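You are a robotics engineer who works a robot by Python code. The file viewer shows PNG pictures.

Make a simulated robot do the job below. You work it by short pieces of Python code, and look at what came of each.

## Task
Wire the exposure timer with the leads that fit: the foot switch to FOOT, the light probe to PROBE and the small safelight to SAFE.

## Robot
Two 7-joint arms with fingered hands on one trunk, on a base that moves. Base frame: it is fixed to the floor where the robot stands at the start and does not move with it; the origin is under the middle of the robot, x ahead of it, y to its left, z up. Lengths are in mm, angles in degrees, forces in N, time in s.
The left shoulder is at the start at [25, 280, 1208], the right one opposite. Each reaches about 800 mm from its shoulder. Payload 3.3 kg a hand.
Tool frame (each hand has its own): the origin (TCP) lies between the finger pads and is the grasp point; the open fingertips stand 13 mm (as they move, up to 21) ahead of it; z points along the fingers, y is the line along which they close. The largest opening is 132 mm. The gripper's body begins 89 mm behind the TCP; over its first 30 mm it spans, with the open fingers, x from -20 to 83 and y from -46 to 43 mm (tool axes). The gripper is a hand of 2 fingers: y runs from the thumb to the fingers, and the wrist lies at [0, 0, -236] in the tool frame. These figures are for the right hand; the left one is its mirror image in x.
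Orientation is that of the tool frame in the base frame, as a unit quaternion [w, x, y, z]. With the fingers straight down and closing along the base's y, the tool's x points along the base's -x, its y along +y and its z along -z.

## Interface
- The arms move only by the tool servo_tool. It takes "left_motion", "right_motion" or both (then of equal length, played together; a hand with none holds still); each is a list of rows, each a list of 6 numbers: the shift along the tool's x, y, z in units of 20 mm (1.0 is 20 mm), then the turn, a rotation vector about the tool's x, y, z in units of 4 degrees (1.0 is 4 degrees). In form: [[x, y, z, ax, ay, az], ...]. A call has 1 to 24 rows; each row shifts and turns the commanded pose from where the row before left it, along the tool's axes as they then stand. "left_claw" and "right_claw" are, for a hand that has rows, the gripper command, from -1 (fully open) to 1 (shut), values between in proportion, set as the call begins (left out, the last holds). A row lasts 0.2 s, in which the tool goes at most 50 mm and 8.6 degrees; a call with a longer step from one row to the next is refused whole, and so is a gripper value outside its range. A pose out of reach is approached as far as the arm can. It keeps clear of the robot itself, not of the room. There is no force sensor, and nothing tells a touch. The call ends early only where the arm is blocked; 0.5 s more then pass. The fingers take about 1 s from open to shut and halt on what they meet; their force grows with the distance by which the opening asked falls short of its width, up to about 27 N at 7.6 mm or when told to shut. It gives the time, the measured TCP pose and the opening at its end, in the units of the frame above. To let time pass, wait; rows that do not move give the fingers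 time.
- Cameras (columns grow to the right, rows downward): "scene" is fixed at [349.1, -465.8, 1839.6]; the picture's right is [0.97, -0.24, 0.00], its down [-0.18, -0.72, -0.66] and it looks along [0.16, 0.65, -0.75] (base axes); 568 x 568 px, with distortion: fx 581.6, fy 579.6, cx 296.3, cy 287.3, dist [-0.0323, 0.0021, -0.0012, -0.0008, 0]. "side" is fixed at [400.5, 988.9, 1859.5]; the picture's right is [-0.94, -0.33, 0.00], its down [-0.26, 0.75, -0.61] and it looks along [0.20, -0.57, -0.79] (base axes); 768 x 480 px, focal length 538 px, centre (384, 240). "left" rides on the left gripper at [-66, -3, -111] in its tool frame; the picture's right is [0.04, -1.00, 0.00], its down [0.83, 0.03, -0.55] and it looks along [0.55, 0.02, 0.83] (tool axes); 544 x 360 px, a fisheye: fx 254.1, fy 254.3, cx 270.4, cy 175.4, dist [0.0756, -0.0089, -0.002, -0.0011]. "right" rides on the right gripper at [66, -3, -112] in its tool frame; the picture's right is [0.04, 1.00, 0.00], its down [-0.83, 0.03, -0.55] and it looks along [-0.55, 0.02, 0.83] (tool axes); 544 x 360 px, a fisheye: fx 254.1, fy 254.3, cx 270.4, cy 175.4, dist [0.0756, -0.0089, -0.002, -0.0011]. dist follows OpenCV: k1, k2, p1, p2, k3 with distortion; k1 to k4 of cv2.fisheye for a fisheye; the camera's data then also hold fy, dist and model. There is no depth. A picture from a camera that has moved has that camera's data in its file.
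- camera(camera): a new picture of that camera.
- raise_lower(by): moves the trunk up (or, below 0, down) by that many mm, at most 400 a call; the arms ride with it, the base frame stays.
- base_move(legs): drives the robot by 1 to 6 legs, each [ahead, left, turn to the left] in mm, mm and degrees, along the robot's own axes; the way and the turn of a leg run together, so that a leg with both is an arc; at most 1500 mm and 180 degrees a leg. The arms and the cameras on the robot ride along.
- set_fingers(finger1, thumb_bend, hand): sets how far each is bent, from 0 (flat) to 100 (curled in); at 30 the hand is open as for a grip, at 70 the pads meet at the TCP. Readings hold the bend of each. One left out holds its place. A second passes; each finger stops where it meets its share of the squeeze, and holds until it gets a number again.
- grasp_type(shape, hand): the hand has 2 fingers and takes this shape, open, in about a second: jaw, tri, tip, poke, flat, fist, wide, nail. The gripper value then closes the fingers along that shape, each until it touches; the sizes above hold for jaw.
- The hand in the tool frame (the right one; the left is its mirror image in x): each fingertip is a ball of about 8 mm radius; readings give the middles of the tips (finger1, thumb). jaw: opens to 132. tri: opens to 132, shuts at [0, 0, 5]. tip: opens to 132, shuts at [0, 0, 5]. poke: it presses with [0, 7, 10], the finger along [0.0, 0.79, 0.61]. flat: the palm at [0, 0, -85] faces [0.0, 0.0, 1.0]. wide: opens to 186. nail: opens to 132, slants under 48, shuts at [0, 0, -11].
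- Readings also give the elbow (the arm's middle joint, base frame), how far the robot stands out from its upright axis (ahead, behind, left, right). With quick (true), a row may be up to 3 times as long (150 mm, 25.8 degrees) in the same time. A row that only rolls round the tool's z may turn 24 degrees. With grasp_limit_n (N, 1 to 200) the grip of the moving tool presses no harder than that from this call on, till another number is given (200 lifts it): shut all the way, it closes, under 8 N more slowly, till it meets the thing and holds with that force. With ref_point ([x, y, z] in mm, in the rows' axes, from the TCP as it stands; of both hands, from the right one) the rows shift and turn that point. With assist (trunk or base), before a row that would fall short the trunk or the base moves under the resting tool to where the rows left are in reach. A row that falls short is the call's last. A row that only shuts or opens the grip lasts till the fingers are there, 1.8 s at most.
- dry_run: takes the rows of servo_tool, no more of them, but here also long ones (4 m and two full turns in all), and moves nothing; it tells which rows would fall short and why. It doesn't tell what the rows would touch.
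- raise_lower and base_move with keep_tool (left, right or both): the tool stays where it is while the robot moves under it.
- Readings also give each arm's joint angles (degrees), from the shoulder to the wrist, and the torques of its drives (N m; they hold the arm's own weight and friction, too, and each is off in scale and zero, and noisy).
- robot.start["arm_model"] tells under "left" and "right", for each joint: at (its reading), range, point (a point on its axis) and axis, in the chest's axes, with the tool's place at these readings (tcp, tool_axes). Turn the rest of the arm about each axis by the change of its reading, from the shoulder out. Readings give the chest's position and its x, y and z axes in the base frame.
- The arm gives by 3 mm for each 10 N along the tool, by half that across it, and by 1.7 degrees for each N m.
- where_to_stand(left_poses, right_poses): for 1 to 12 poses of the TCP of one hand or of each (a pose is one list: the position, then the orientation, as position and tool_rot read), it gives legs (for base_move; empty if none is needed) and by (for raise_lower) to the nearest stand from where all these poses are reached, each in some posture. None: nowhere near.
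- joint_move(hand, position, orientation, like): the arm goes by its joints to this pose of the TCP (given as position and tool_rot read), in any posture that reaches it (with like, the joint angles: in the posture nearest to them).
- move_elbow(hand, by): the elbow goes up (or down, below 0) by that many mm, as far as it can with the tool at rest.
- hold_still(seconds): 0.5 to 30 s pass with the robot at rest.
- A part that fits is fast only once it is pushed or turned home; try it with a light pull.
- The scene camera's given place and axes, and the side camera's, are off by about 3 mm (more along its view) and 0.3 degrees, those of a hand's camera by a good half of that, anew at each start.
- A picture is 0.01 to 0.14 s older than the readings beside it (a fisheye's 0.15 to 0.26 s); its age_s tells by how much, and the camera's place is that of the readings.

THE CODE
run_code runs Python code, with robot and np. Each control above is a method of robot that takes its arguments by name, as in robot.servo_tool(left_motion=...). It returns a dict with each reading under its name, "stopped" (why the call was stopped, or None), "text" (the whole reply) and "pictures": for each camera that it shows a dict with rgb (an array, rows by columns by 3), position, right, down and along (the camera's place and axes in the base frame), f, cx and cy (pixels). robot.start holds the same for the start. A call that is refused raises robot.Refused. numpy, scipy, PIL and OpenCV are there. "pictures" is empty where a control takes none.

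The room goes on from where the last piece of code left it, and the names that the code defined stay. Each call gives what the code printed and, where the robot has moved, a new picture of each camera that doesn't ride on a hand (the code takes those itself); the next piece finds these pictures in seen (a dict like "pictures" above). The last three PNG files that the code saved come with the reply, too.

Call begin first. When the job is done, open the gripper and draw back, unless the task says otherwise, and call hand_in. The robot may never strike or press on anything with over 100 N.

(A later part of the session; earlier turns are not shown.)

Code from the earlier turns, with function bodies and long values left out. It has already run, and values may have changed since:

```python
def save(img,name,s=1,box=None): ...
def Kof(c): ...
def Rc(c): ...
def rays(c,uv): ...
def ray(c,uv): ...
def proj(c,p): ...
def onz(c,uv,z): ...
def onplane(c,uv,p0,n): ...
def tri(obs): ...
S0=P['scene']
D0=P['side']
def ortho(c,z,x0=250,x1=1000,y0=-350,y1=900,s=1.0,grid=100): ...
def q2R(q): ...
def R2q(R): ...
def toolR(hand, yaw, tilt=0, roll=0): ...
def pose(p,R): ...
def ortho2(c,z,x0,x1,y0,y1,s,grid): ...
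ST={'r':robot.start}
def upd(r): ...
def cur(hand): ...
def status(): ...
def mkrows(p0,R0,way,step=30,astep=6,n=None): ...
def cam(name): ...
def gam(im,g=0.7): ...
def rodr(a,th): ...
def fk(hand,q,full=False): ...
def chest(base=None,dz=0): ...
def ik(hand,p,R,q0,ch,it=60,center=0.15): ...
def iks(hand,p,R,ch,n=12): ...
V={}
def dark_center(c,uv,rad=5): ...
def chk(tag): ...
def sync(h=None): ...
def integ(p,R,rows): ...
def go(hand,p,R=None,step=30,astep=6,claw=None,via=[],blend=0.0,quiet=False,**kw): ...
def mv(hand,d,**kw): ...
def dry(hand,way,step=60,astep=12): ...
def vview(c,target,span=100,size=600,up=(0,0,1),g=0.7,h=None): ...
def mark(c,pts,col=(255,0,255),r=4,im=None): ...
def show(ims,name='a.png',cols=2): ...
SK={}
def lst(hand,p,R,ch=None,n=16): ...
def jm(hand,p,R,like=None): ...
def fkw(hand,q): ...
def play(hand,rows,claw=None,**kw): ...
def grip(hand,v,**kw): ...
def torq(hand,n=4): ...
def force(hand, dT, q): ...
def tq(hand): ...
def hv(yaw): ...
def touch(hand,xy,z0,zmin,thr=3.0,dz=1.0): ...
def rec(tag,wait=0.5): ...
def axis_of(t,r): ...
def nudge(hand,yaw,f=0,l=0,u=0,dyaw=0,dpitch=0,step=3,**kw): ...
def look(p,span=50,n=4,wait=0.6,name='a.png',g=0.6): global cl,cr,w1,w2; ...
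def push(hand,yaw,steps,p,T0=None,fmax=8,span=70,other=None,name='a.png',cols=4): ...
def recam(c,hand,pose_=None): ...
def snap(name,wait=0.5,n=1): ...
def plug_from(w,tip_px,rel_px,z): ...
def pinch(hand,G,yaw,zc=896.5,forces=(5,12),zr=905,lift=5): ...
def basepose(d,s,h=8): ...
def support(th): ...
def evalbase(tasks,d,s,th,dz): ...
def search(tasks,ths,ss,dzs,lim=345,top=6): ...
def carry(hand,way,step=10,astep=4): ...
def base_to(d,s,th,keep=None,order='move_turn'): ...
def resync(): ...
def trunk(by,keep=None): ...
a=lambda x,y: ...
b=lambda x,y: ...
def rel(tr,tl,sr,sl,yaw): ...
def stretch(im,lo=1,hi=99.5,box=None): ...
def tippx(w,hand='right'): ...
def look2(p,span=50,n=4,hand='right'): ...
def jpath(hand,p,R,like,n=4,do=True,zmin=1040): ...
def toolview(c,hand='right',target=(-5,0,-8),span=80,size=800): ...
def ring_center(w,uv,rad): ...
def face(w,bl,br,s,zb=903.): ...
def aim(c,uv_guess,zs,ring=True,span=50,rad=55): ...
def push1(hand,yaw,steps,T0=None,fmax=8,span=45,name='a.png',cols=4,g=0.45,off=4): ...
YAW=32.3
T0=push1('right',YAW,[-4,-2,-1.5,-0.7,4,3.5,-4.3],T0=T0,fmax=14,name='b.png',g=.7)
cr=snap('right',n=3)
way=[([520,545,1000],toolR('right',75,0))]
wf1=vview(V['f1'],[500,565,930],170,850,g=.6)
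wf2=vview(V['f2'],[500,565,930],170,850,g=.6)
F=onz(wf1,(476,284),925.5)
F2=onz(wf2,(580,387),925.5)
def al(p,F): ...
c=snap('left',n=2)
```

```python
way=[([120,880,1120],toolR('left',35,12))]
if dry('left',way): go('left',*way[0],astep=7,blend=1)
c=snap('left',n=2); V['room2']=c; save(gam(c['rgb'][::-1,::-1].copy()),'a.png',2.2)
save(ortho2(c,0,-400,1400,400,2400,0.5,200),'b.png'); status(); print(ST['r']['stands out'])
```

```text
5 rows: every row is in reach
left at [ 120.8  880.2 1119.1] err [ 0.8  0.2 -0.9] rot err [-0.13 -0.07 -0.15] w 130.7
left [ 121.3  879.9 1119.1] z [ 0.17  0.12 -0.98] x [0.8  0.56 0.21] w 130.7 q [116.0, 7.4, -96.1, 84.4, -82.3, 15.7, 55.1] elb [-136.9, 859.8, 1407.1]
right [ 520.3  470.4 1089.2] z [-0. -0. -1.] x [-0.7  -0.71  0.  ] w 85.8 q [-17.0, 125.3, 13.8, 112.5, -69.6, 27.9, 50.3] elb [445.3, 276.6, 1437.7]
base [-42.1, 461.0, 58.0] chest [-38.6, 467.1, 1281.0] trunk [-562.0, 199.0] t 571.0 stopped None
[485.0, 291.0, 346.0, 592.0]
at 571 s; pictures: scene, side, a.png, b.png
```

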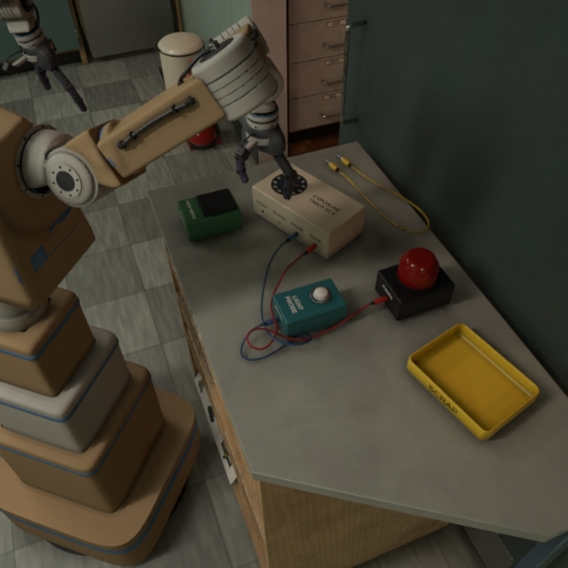

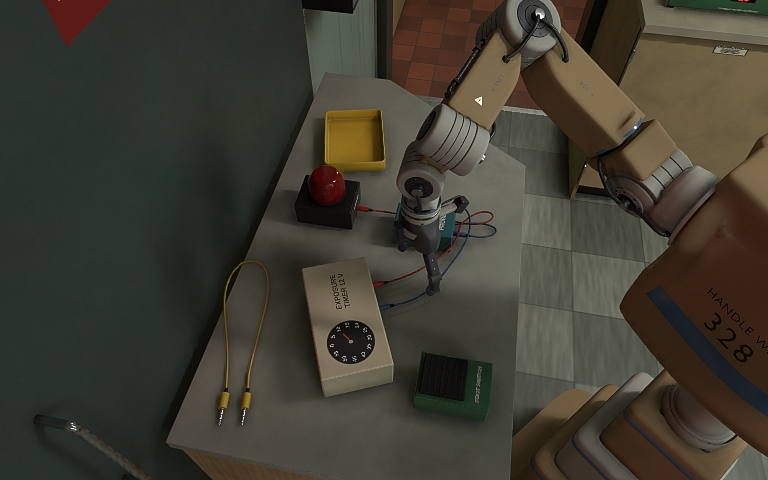

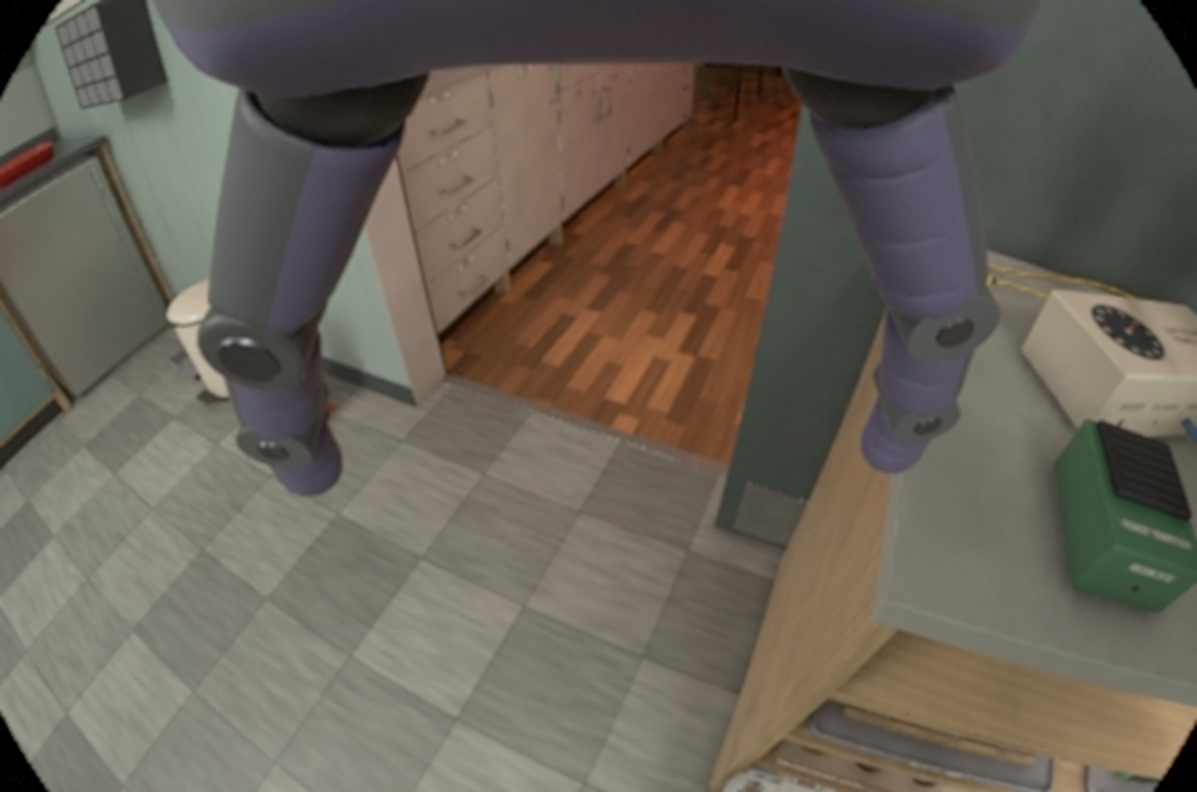

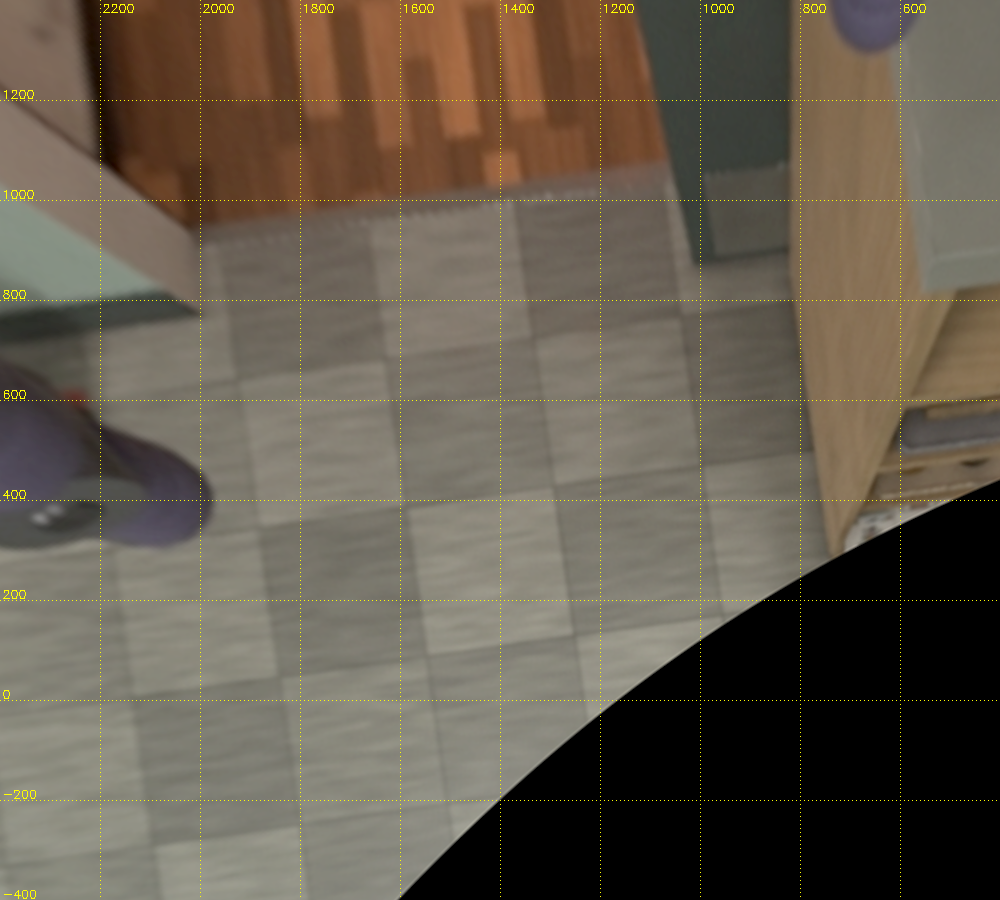

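```python
trunk(40)
go('right',[500,480,1200],toolR('right',60,0),blend=1)
jpath('right',[370,690,1200],toolR('right',110,10),[125,40,-120,95,-70,35,15],zmin=1080)
status();print(ST['r']['stands out'])
```

```text
trunk [-38.7, 464.9, 1319.1] None
right at [ 499.4  482.6 1201. ] err [-0.6  2.6  1. ] rot err [ 0.21 -0.14 -0.16] w 85.8
goal [ 134.   31. -116.  100.  -72.   33.   17.] 1.1718571004216928e-13 12.174380116526166
   0.0 [ 500.55  478.51 1201.42] [ 0.    0.01 -1.  ] elb [ 410.76  278.11 1523.64]
   0.12 [ 517.29  450.09 1188.13] [-0.09  0.22 -0.97] elb [ 420.61  204.89 1476.2 ]
   0.25 [ 507.41  460.72 1156.61] [-0.22  0.41 -0.88] elb [ 436.38  171.03 1409.31]
   0.38 [ 476.83  507.83 1131.29] [-0.37  0.52 -0.77] elb [ 458.65  181.14 1346.02]
   0.5 [ 431.11  570.67 1125.3 ] [-0.52  0.52 -0.68] elb [ 482.48  227.78 1307.75]
   0.62 [ 380.6   626.08 1134.93] [-0.6   0.43 -0.68] elb [ 499.06  294.41 1307.46]
   0.75 [ 342.6   662.48 1149.2 ] [-0.57  0.3  -0.77] elb [ 498.78  360.91 1346.07]
   0.88 [ 336.05  681.98 1165.92] [-0.38  0.2  -0.9 ] elb [ 474.54  409.74 1413.04]
   1.0 [ 370.02  690.02 1200.  ] [-0.06  0.16 -0.98] elb [ 423.95  430.49 1490.42]
right jm [ 507.3  460.1 1155.6] err [-0.11 -0.62 -1.01] [-0.03  0.07  0.17] [27.7, 110.0, -20.4, 108.8, -69.7, 39.2, 31.5] None
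right jm [ 429.3  568.3 1127.3] err [-1.03 -0.52  0.14] [-0.01 -0.14  0.15] [50.3, 83.3, -38.2, 106.2, -72.3, 36.5, 25.9] None
right jm [ 342.6  661.3 1154.6] err [-0.45 -0.91  0.07] [-0.22 -0.17 -0.16] [99.6, 58.2, -84.7, 103.7, -70.9, 35.8, 22.1] None
right jm [ 371.4  689.2 1200.3] err [ 1.4 -0.8  0.3] [-0.28  0.   -0.05] [135.7, 31.6, -119.0, 101.8, -68.6, 33.6, 18.2] None
left [ 122.1  880.6 1160.2] z [ 0.17  0.12 -0.98] x [0.8  0.56 0.21] w 130.7 q [114.3, 7.4, -94.5, 84.3, -83.6, 14.0, 54.9] elb [-139.8, 860.4, 1443.5]
right [ 370.9  689.  1200.2] z [-0.06  0.16 -0.99] x [ 0.34 -0.93 -0.17] w 85.8 q [135.7, 31.7, -118.9, 101.9, -68.6, 33.6, 18.3] elb [418.9, 422.3, 1501.1]
base [-42.1, 461.0, 58.0] chest [-38.8, 467.5, 1325.3] trunk [-606.0, 155.0] t 581.4 stopped None
[484.0, 291.0, 346.0, 485.0]
at 581 s; pictures: scene, side
```

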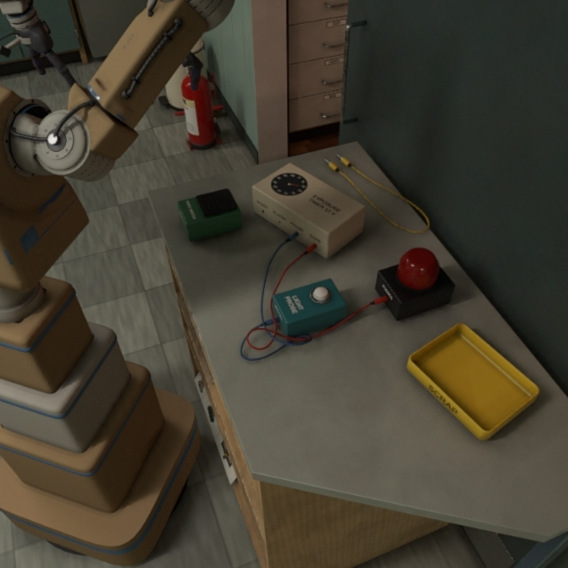

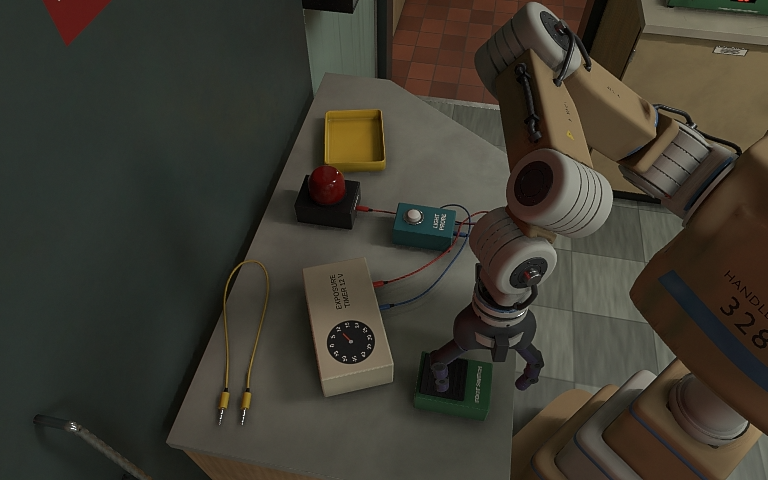

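```python
def ds(p): return np.array([np.dot(p[:2],hv(8)[:2]),np.dot(p[:2],hv(98)[:2]),p[2]])
u=lambda x,y:(543-((x+.5)/2.2-.5),359-((y+.5)/2.2-.5))
h,e=tri([(V['room'],u(486,383)),(D0,(72,427)),(S0,(348,25))]);print('handle top',h,ds(h),e)
print('door foot',ds(onz(V['room2'],u(718,525),0)),'cabinet foot',ds(onz(V['room2'],u(712,785),0)),'table corner',ds(onz(V['room2'],u(876,600),900)))
q=[100,25,-118,70,-68,15,-30]
tasks=[('right',[750,731,913],toolR('right',104,0),q),('right',[787,744,913],toolR('right',104,0),q),('right',[660,750,980],toolR('right',160,0),[100,25,-118,90,-68,15,-90])]
for d in [360,400,440]:
  for dz in [0,-40]: print(d,dz,evalbase(tasks,d,1000,0,dz))
```

```text
handle top [ 828.77  908.35 1194.3 ] [ 947.12  784.17 1194.3 ] [6.9  4.92 6.36]
door foot [1008.44  872.8     0.  ] cabinet foot [397.02 686.2    0.  ] table corner [364.23 718.73 900.  ]
360 0 [([84, 28, -113, 46, -68, 13, -74], 0.0, 16), ([84, 12, -145, 24, -51, 45, -63], 0.0, 2), ([100, 45, -115, 96, -71, 5, -102], 0.0, 13)]
360 -40 [([91, 30, -115, 53, -70, 15, -70], 0.0, 14), ([89, 14, -137, 28, -62, 40, -71], 0.0, 10), ([108, 45, -118, 98, -73, 10, -100], 0.0, 11)]
400 0 [([85, 38, -110, 68, -67, 5, -65], 0.0, 17), ([84, 28, -112, 48, -68, 12, -72], 0.0, 16), ([100, 50, -115, 108, -72, 1, -96], 0.0, 12)]
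400 -40 [([92, 40, -113, 73, -70, 8, -61], 0.0, 14), ([91, 30, -115, 55, -70, 14, -69], 0.0, 14), ([109, 50, -118, 111, -74, 6, -93], 0.0, 10)]
440 0 [([85, 46, -109, 83, -67, -1, -58], 0.0, 17), ([85, 38, -110, 69, -67, 4, -63], 0.0, 17), ([100, 55, -115, 119, -73, -3, -90], 0.0, 11)]
440 -40 [([93, 47, -112, 88, -70, 3, -55], 0.0, 14), ([93, 39, -113, 75, -70, 7, -60], 0.0, 14), ([110, 55, -117, 122, -75, 4, -87], 0.0, 9)]
at 581 s; pictures: none, as the robot has not moved
```

```python
base_to(22,1005,0,order='turn_move')
base_to(400,1005,0)
status()
upd(robot.grasp_type(shape='jaw',hand='right')); grip('right',0.6)
way=[([745,745,1080],toolR('right',90,5)),([750,731,965],toolR('right',104,0))]
if dry('right',way): go('right',*way[1],via=way[:1],blend=.7)
cr=snap('right',n=3); w1=vview(cr,[760,740,908],150,900); show([w1],cols=1); status()
```

```text
legs [[0.0, 0.0, -50.0], [-0.5, 542.6, 0.0]] -> d,s,th 29.21801594427156 1002.5907826946546 -1.2000000000000002 stopped None []
legs [[370.6, 10.5, 0.0], [0.0, 0.0, 1.2]] -> d,s,th 399.7394084127849 1004.1392410227761 0.09999999999999964 stopped None []
left [ 678.9 1193.8 1161.5] z [ 0.2  -0.05 -0.98] x [ 0.94 -0.26  0.2 ] w 130.7 q [114.3, 7.4, -94.5, 84.2, -83.6, 14.0, 54.9] elb [500.1, 1378.4, 1444.2]
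right [ 694.3  880.2 1200.1] z [ 0.08  0.15 -0.99] x [-0.49 -0.85 -0.17] w 85.8 q [135.7, 31.7, -118.9, 101.9, -68.6, 33.6, 18.3] elb [524.3, 675.6, 1500.1]
base [256.0, 1050.0, 8.1] chest [260.1, 1051.1, 1325.6] trunk [-607.0, 154.0] t 591.8 stopped None
right claw 0.6 w 26.6 [63.0, 62.0] [[0.2, 20.1, 5.1], [0.2, -21.0, 4.1]]
6 rows: every row is in reach
right at [750.2 731.6 963.8] err [ 0.2  0.6 -1.2] rot err [ 0.03  0.41 -0.03] w 27.0
left [ 678.7 1192.9 1161.2] z [ 0.2  -0.05 -0.98] x [ 0.94 -0.26  0.2 ] w 130.7 q [113.9, 7.5, -94.2, 84.4, -83.9, 13.6, 54.9] elb [500.2, 1380.1, 1441.5]
right [750.4 731.3 964.1] z [-0.  0. -1.] x [ 0.24 -0.97 -0.  ] w 27.0 q [98.6, 39.3, -122.1, 75.4, -65.4, 12.9, -58.8] elb [573.4, 647.2, 1347.4]
base [255.9, 1050.0, 8.1] chest [259.9, 1049.6, 1325.8] trunk [-607.0, 154.0] t 598.4 stopped None
at 598 s; pictures: scene, side, a.png
```

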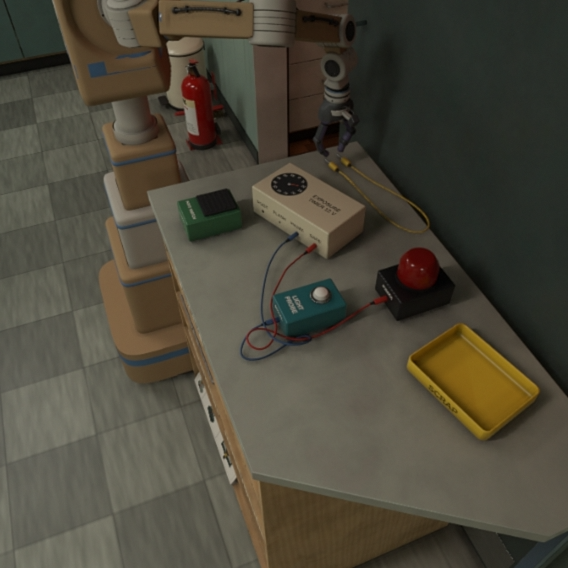

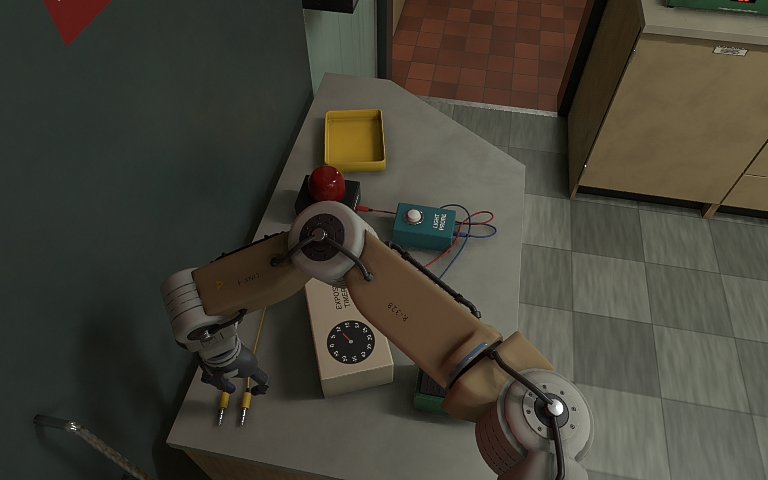

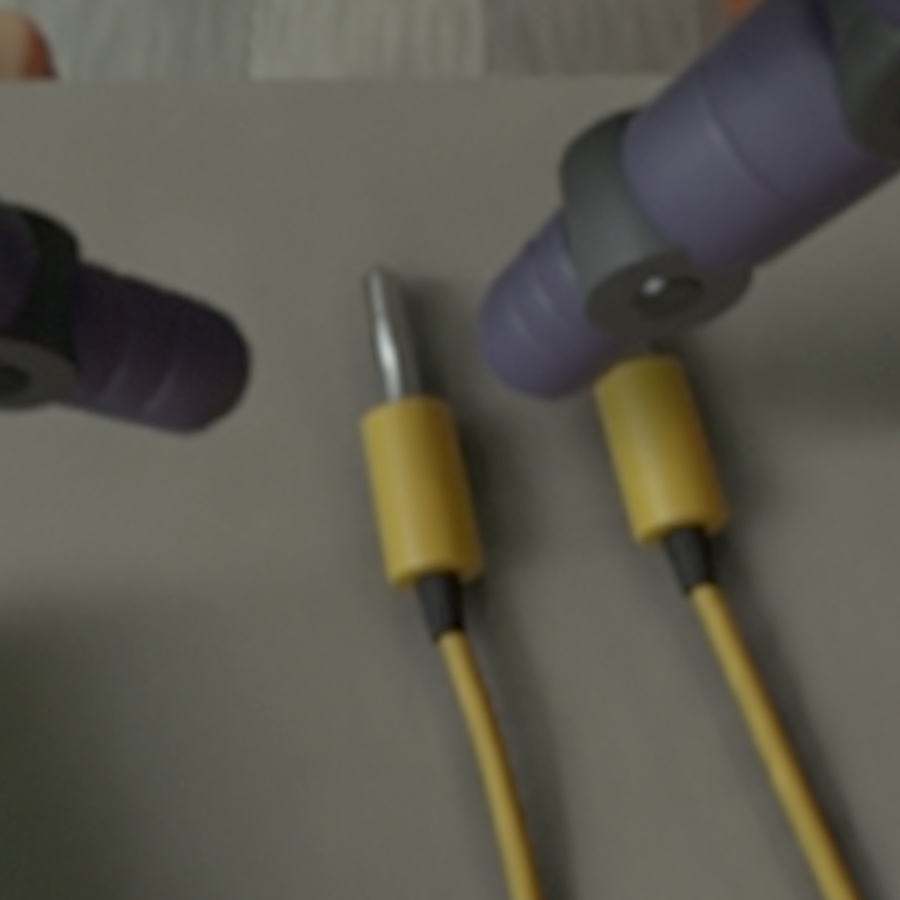

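```python
t_,yaw=plug_from(w1,(377,268),(451,634),907.5)
print('Y2 relief',onz(w1,(702,587),907.5))
G=t_-hv(yaw)*45
grip('right',0.66)
go('right',G+[0,0,932],toolR('right',yaw,0),step=10)
cr=snap('right',n=3); w1=vview(cr,G+hv(yaw)*10+[0,0,907.5],110,880); save(mark(w1,[G+[0,0,907.5]],col=(0,255,0)),'a.png');print(ST['r']['right_fingertips'],ST['r']['right_width'])
```

```text
tip [742.35 773.77 907.5 ] relief [764.33 709.2  907.5 ] len 68.21745248706304 yaw 108.79621629708095
Y2 relief [802.79 721.94 907.5 ]
right claw 0.66 w 22.2 [64.0, 63.0] [[-0.1, 18.5, 5.5], [-0.7, -20.2, 4.9]]
right at [755.7 729.1 933. ] err [-1.15 -2.07  1.  ] rot err [-0.28  0.2  -0.15] w 22.2
[[-0.1, 18.5, 5.5], [-0.7, -20.2, 4.9]] 22.2
at 601 s; pictures: scene, side, a.png
```

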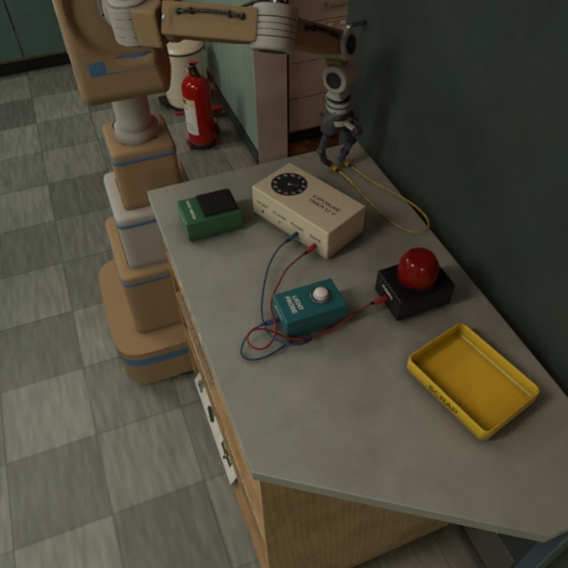

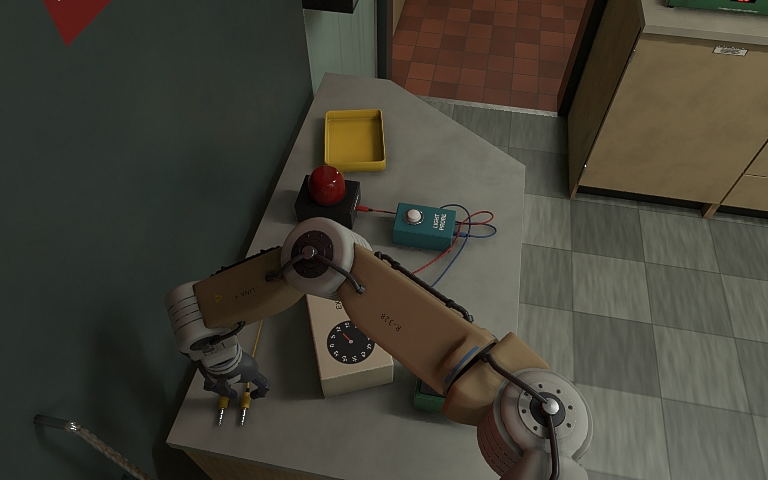

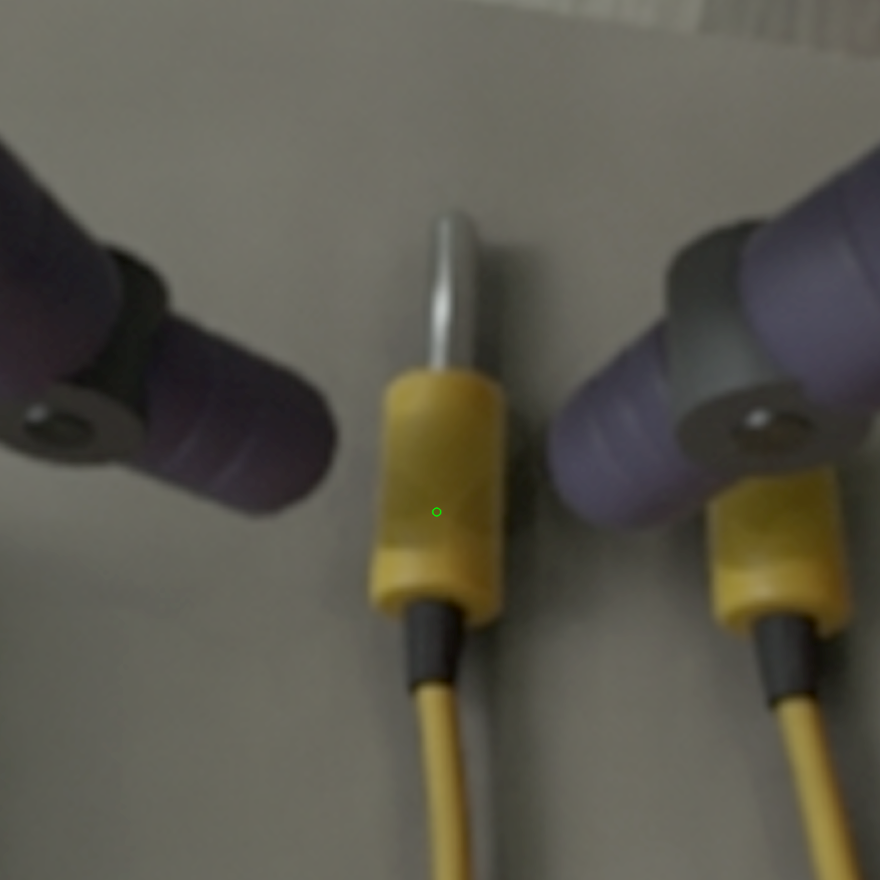

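```python
t_,yaw=plug_from(w1,(455,211),(433,686),907.5)
G=t_-hv(yaw)*46.5+hv(yaw+90)*0.5
T0=pinch('right',G,yaw,zc=915,zr=907.5,forces=(5,12,22))
```

```text
tip [742.56 775.39 907.5 ] relief [764.36 710.72 907.5 ] len 68.24749749014828 yaw 108.63035761736089
right at [757.1 728.2 926.7] err [ 0.16 -2.97 -0.3 ] rot err [-0.25  0.04  0.01] w 22.2
  z 917.5 meas 918.7 F [-0.38  0.04  0.72]
  z 916.5 meas 918.6 F [-0.31  0.17  0.39]
  z 915.5 meas 916.6 F [-0.4   0.11  0.76]
  z 914.5 meas 915.9 F [-0.4   0.17  0.71]
  z 913.5 meas 914.3 F [-0.5   0.19  2.21]
  z 912.5 meas 914.2 F [-0.38  0.55  2.97]
  z 911.5 meas 914.0 F [-0.47  0.56  5.7 ]
down z 914.1 w 22.9 [[-0.1, 18.5, 5.5], [0.7, -20.5, 4.0]] F [-0.02  0.5   4.71]
right claw 1 w 9.3 [66.0, 67.0] [[0.0, 14.3, 6.0], [0.0, -15.4, 3.9]]
f5 z 913.1 w 12.5 [[-0.2, 13.0, 5.2], [0.1, -13.6, 4.0]] F [1.41 0.27 3.7 ]
right claw 1 w 10.8 [68.0, 67.0] [[-0.2, 11.7, 5.2], [-0.2, -12.5, 4.5]]
f12 z 913.2 w 10.7 [[-0.2, 11.7, 5.2], [-0.2, -12.5, 4.5]] F [0.84 0.13 3.55]
right claw 1 w 10.5 [68.0, 67.0] [[-0.2, 11.7, 5.2], [-0.2, -12.5, 4.5]]
f22 z 912.9 w 10.6 [[-0.2, 11.7, 5.2], [-0.2, -12.5, 4.5]] F [1.04 0.17 3.85]
lift z 923.6 w 10.6 [[-0.2, 11.7, 5.2], [-0.2, -12.5, 4.5]] F [-0.18 -0.06  0.23]
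at 619 s; pictures: scene, side, a.png
```

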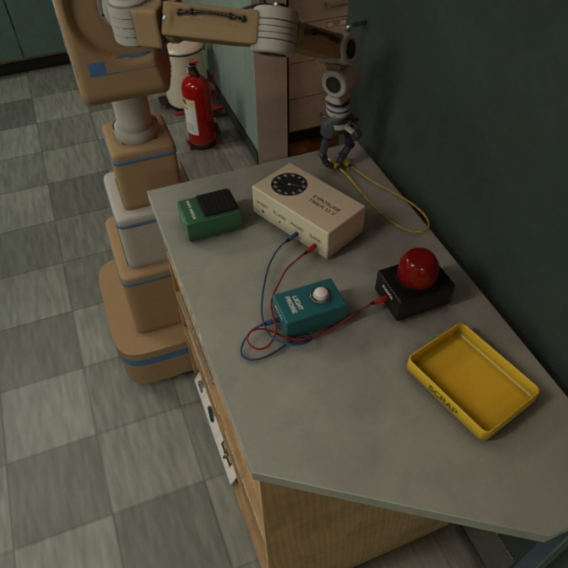

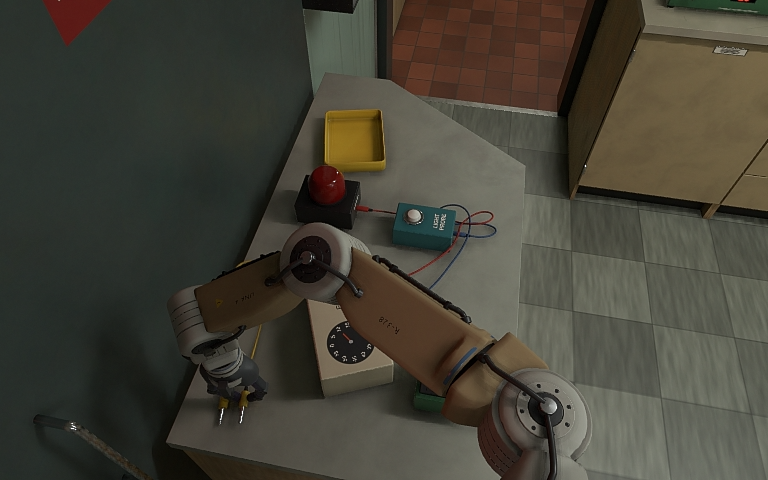

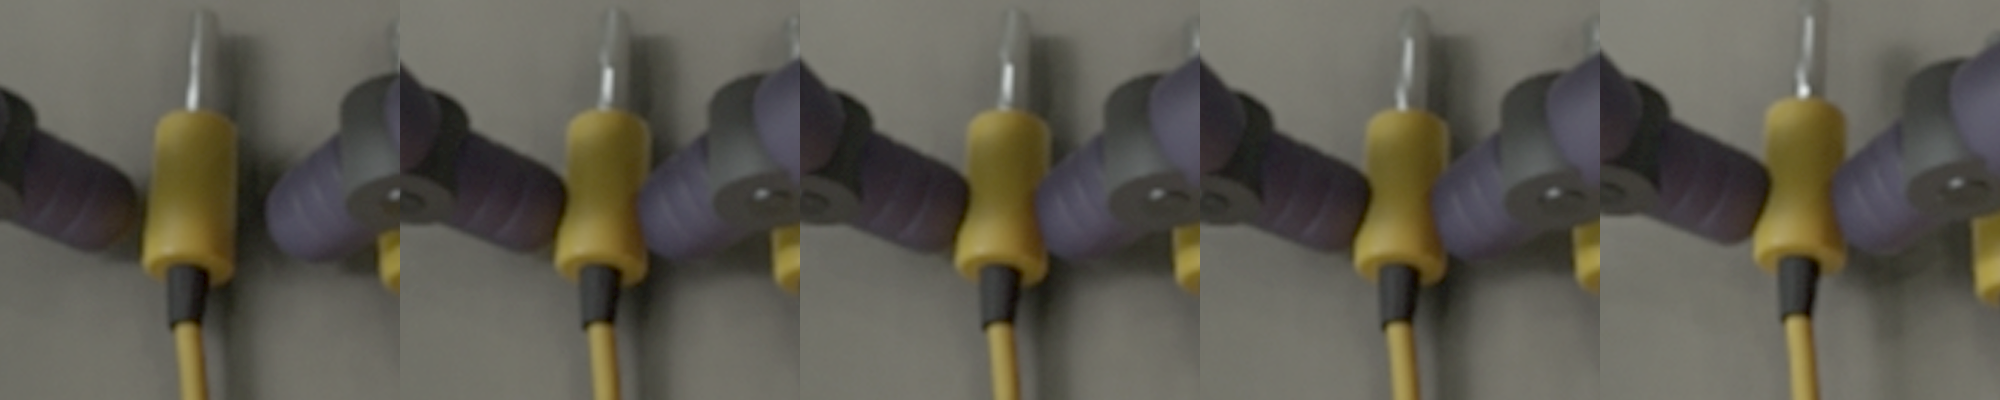

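```python
def DS(d,s,z): return hv(8)*d+hv(98)*s+[0,0,z]
mv('right',[0,0,20],step=6); sync('right')
way=[(DS(835,640,965),toolR('right',130,0)),(DS(825,650,990),toolR('right',160,0))]
if dry('right',way): carry('right',way,step=8)
ims=[]
def both():
    sc=cam('scene');sd=cam('side'); return np.hstack([ortho2(sc,905,250,950,330,880,1.0,100),ortho2(sd,905,250,950,330,880,1.0,100)])
for d in [310,220]:
    base_to(d,1005,0); print(ds(cur('right')[0]),ST['r']['right_width']); ims.append(both())
show(ims,cols=1)
```

```text
right at [756.3 729.9 942.4] err [-0.64 -1.27  0.9 ] rot err [-0.04 -0.25  0.01] w 10.5
5 rows: every row is in reach
right at [738.6 751.6 965.1] err [0.8  1.62 0.1 ] rot err [ 0.01 -0.26 -0.21] w 10.5
right at [725.  757.8 990.8] err [-1.51 -0.69  0.8 ] rot err [ 0.09 -0.13 -0.15] w 10.4
legs [[-89.6, 1.0, 0.0]] -> d,s,th 304.80749120119174 1008.3926037549242 -0.20000000000000018 stopped None []
[733.25 651.79 990.1 ] 10.4
legs [[-85.0, -3.8, 0.0]] -> d,s,th 220.92428562446003 998.571309432292 0.0 stopped None []
[650.34 647.49 989.8 ] 10.4
at 628 s; pictures: scene, side, a.png
```

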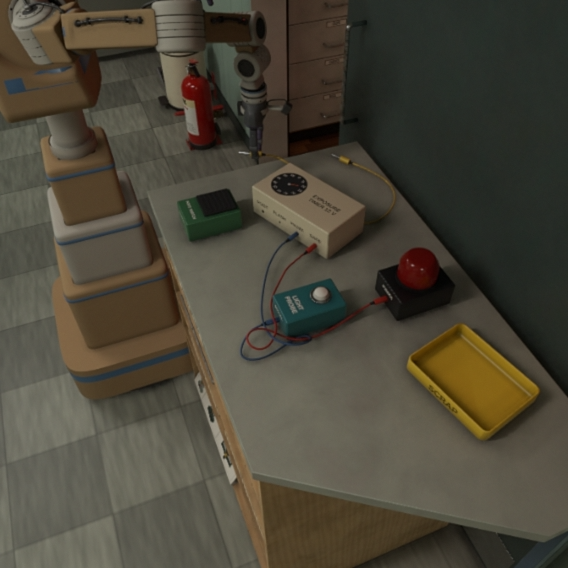

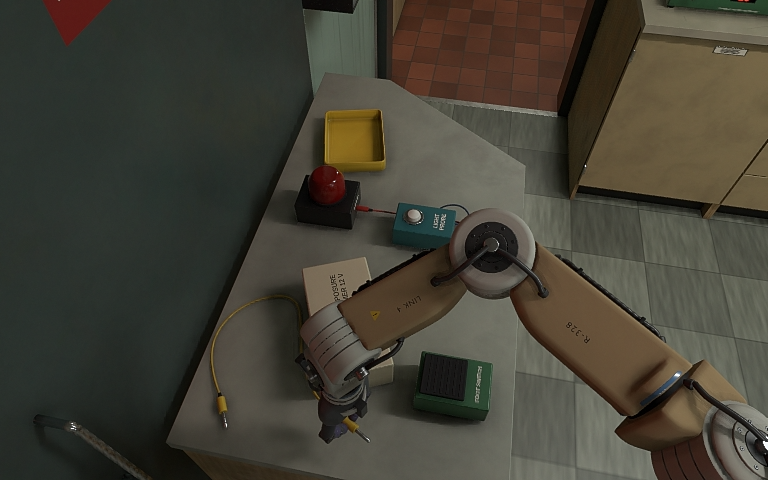

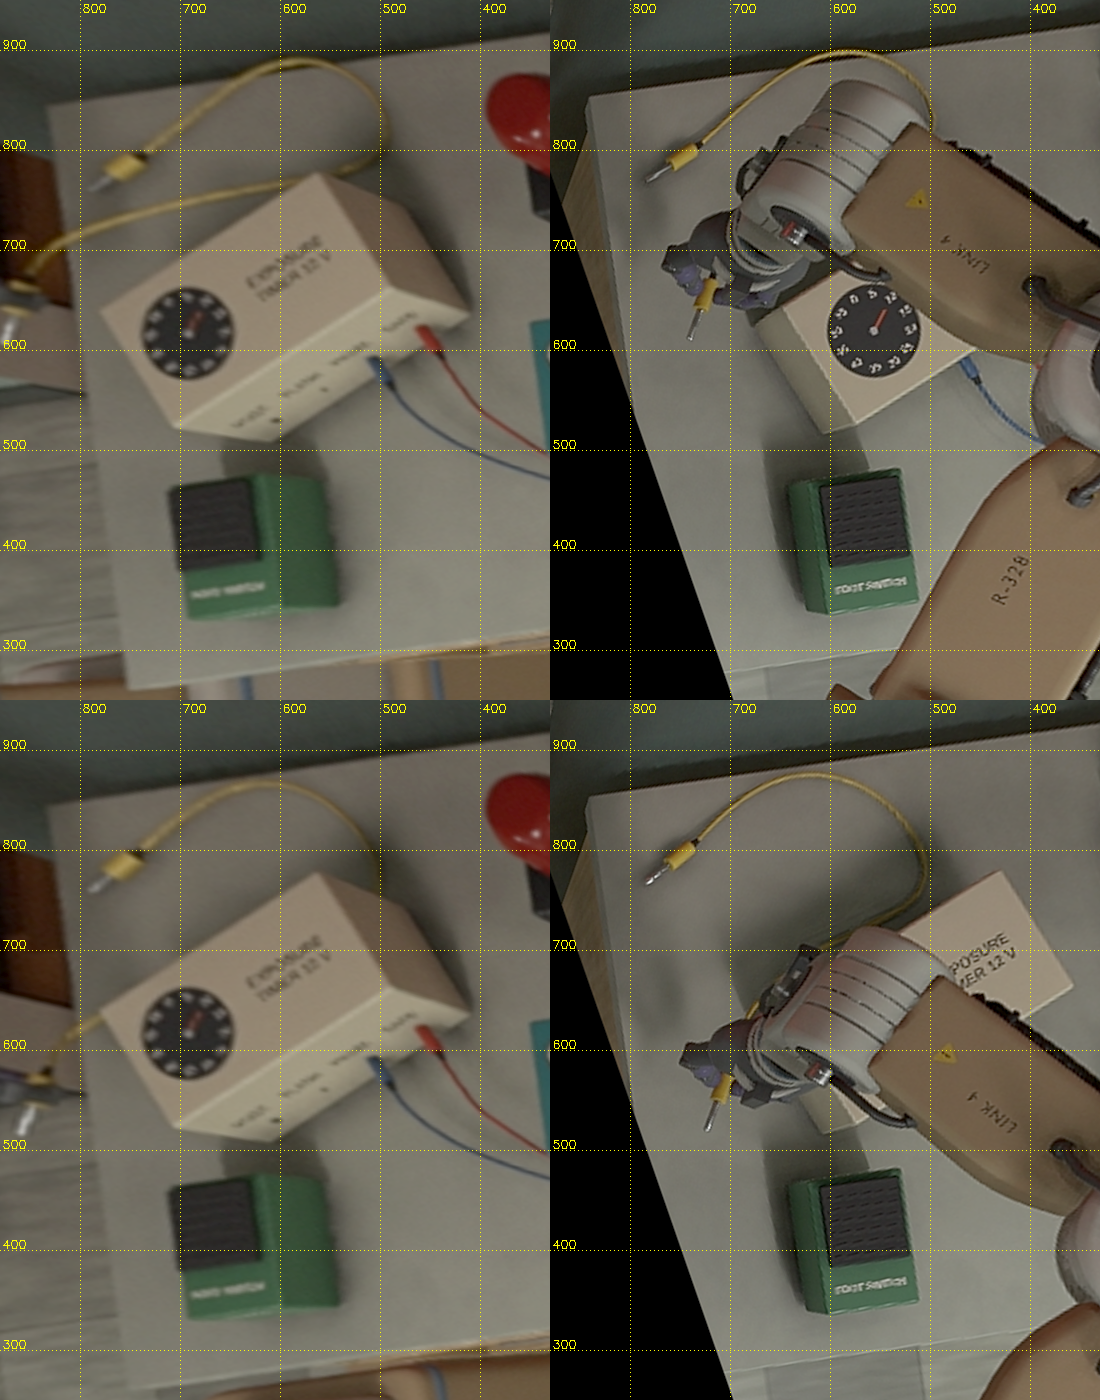

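```python
way=[(DS(650,640,950),toolR('right',175,0))]
if dry('right',way): carry('right',way,step=8)
base_to(140,1000,0); print(ds(cur('right')[0]),ST['r']['right_width'])
base_to(70,1000,0,keep='right'); print(ds(cur('right')[0]),ST['r']['right_width'])
base_to(70,900,0,keep='right'); print(ds(cur('right')[0]),ST['r']['right_width'])
show([both()],cols=1);status()
```

```text
2 rows: every row is in reach
right at [553.2 723.8 948.6] err [-1.4  -0.43 -1.4 ] rot err [ 0.    0.11 -0.27] w 10.4
legs [[-81.2, 1.4, 0.0]] -> d,s,th 139.81704730164208 1005.6279298447564 0.0 stopped None []
[566.03 641.77 950.  ] 10.4
legs [[-70.0, -5.6, 0.0]] -> d,s,th 74.3399827138867 998.8748555099878 0.09999999999999964 stopped None []
[568.46 642.54 950.1 ] 10.4
legs [[-4.6, -99.0, 0.0]] -> d,s,th 67.53868540272346 898.7469755020442 0.1999999999999993 stopped None []
[568.57 640.5  949.5 ] 11.1
left [ 367.3 1041.6 1159.3] z [ 0.2  -0.06 -0.98] x [ 0.94 -0.26  0.21] w 130.7 q [113.9, 7.5, -94.2, 84.2, -83.9, 13.6, 54.7] elb [185.3, 1227.7, 1442.6]
right [473.9 713.4 949.5] z [-0.  0. -1.] x [ 1.   -0.09 -0.  ] w 11.1 q [94.2, 12.5, -126.3, 54.3, -61.9, 22.9, -120.4] elb [292.0, 622.8, 1328.2]
base [-58.2, 899.5, 8.2] chest [-53.9, 901.7, 1326.2] trunk [-607.0, 154.0] t 637.1 stopped None
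at 637 s; pictures: scene, side, a.png
```

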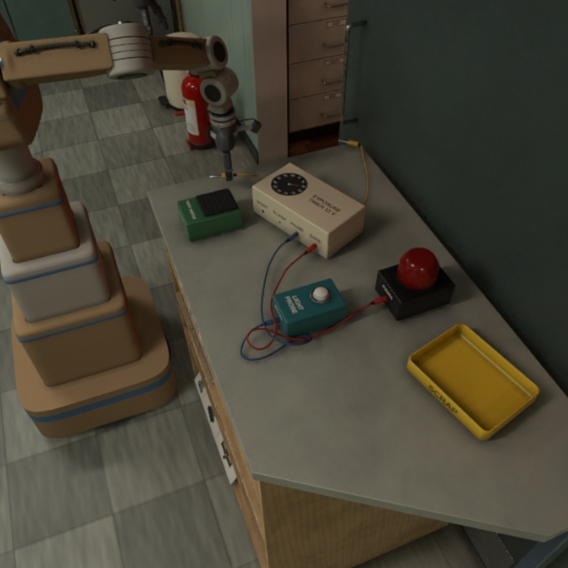

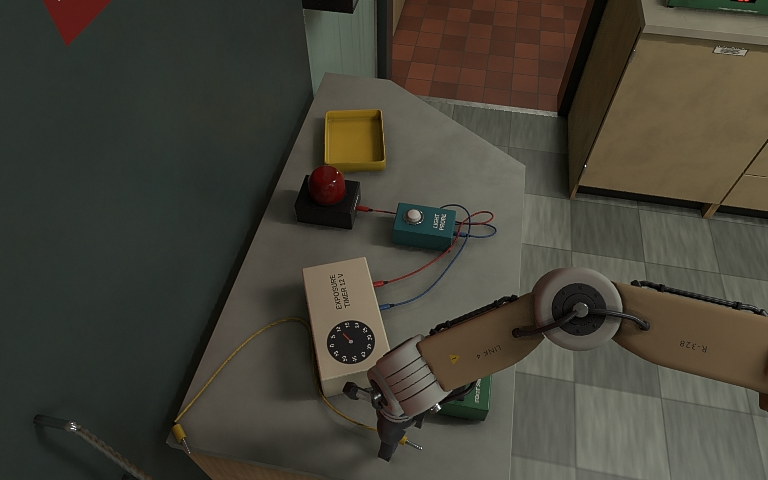

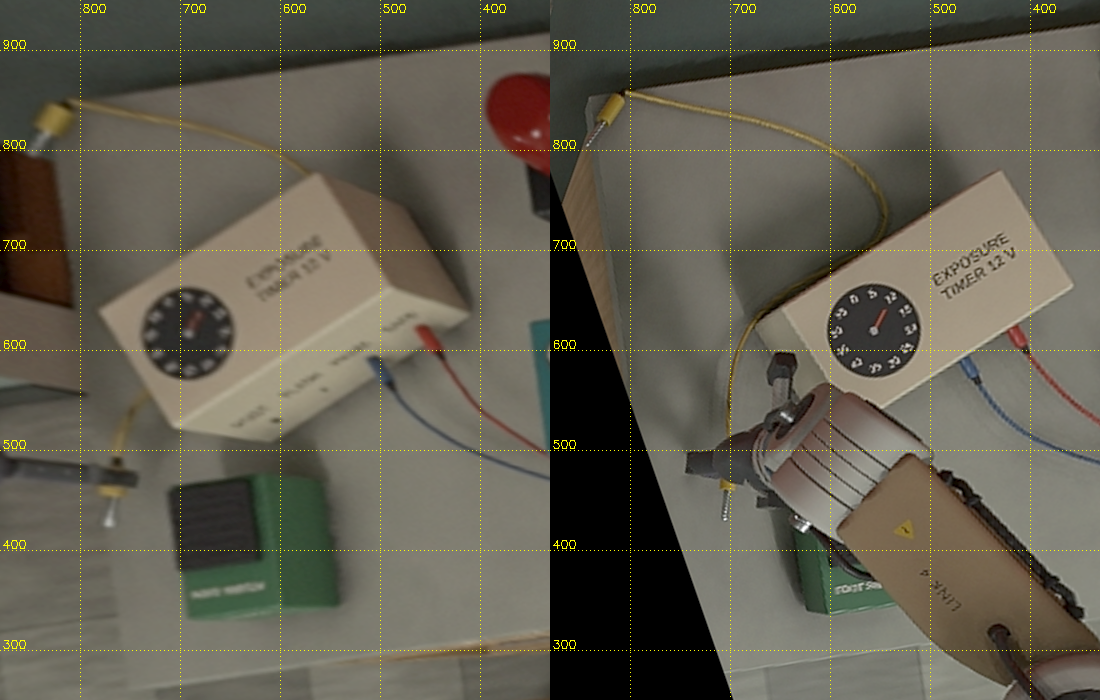

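```python
def y2view():
    sc=cam('scene');sd=cam('side'); return np.vstack([ortho2(sc,905,560,920,500,900,1.0,100),ortho2(sd,905,560,920,500,900,1.0,100)])
ims=[y2view()]
for k in range(2):
    trunk(60); print(ds(cur('right')[0]),ST['r']['right_width']); ims.append(y2view())
show(ims,cols=3)
```

```text
trunk [-53.1, 899.7, 1384.8] None
[ 567.99  642.1  1009.2 ] 11.1
trunk [-54.1, 899.3, 1442.8] None
[ 569.19  642.03 1069.9 ] 11.1
at 641 s; pictures: scene, side, a.png
```

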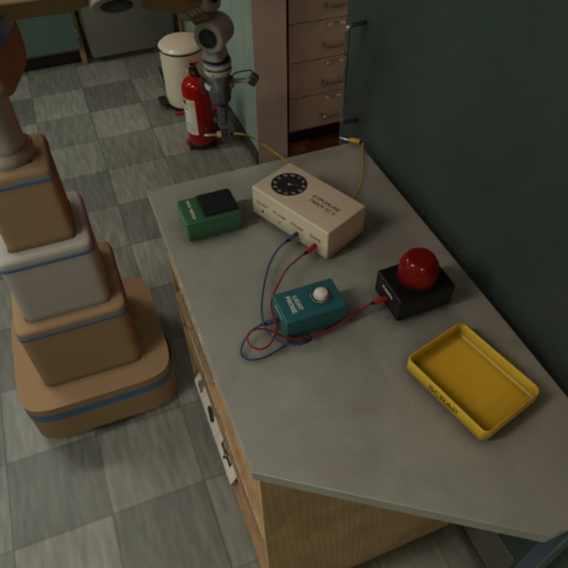

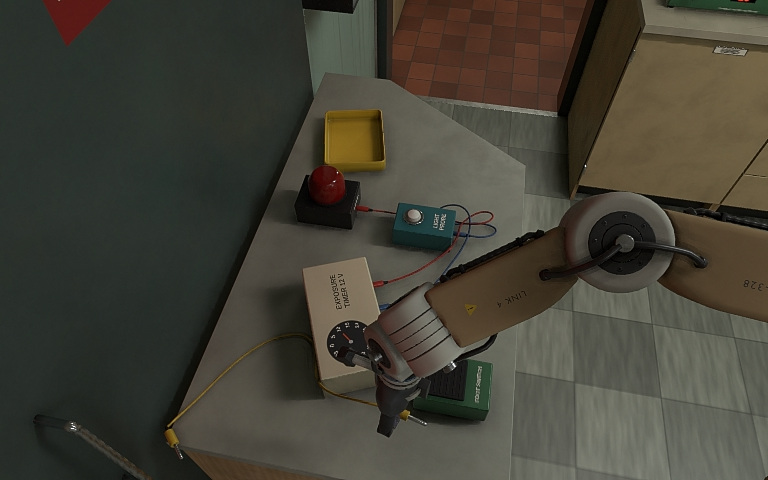

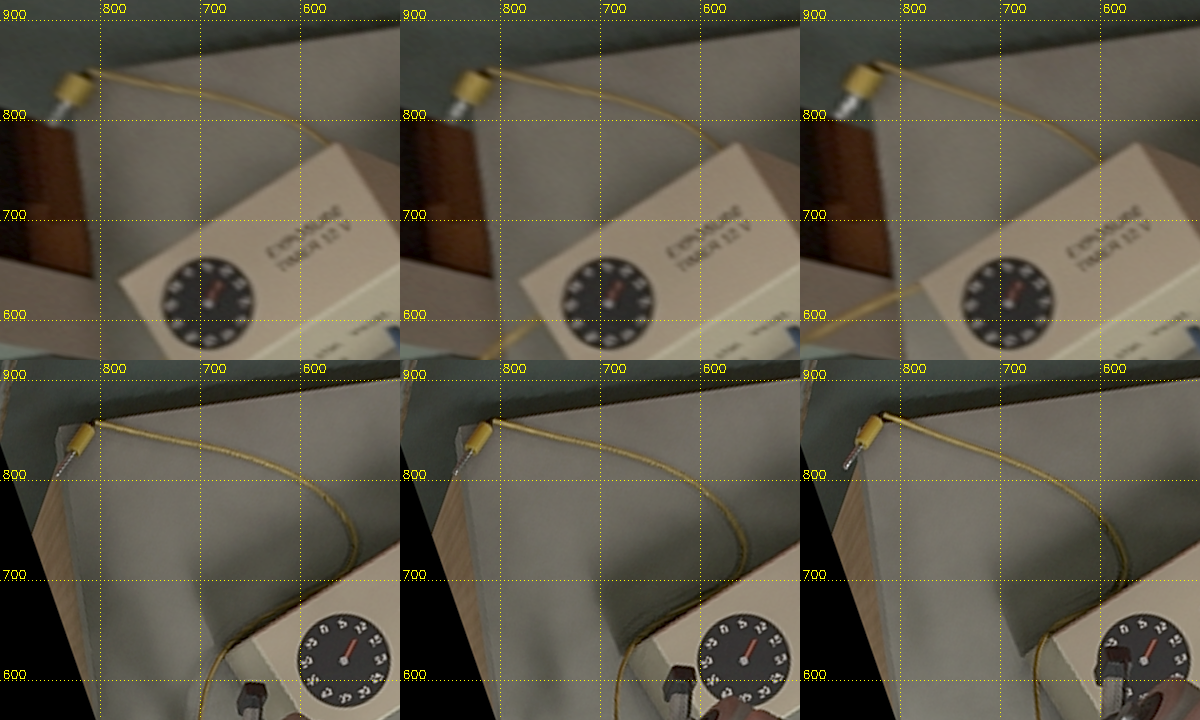

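```python
import inspect
status()
```

```text
left [ 367.3 1042.4 1280.2] z [ 0.2  -0.06 -0.98] x [ 0.94 -0.26  0.21] w 130.7 q [114.1, 7.4, -94.4, 83.8, -83.8, 14.1, 54.5] elb [184.9, 1225.8, 1560.9]
right [ 474.3  715.  1069.9] z [ 0. -0. -1.] x [ 1.   -0.09  0.  ] w 11.1 q [96.3, 11.7, -132.0, 56.7, -57.1, 26.3, -116.1] elb [289.2, 626.7, 1457.5]
base [-58.2, 899.5, 8.2] chest [-54.3, 899.1, 1442.9] trunk [-727.0, 34.0] t 640.8 stopped None
at 641 s; pictures: none, as the robot has not moved
```

```python
sc=cam('scene');sd=cam('side');cr=snap('right');cl=snap('left')
save(sc['rgb'],'a.png');save(sd['rgb'],'b.png');save(np.vstack([both(),np.pad(np.hstack([cr['rgb'],cl['rgb']]),((0,0),(0,12),(0,0)))]),'c.png')
```

```text
at 642 s; pictures: scene, side, a.png, b.png, c.png
```

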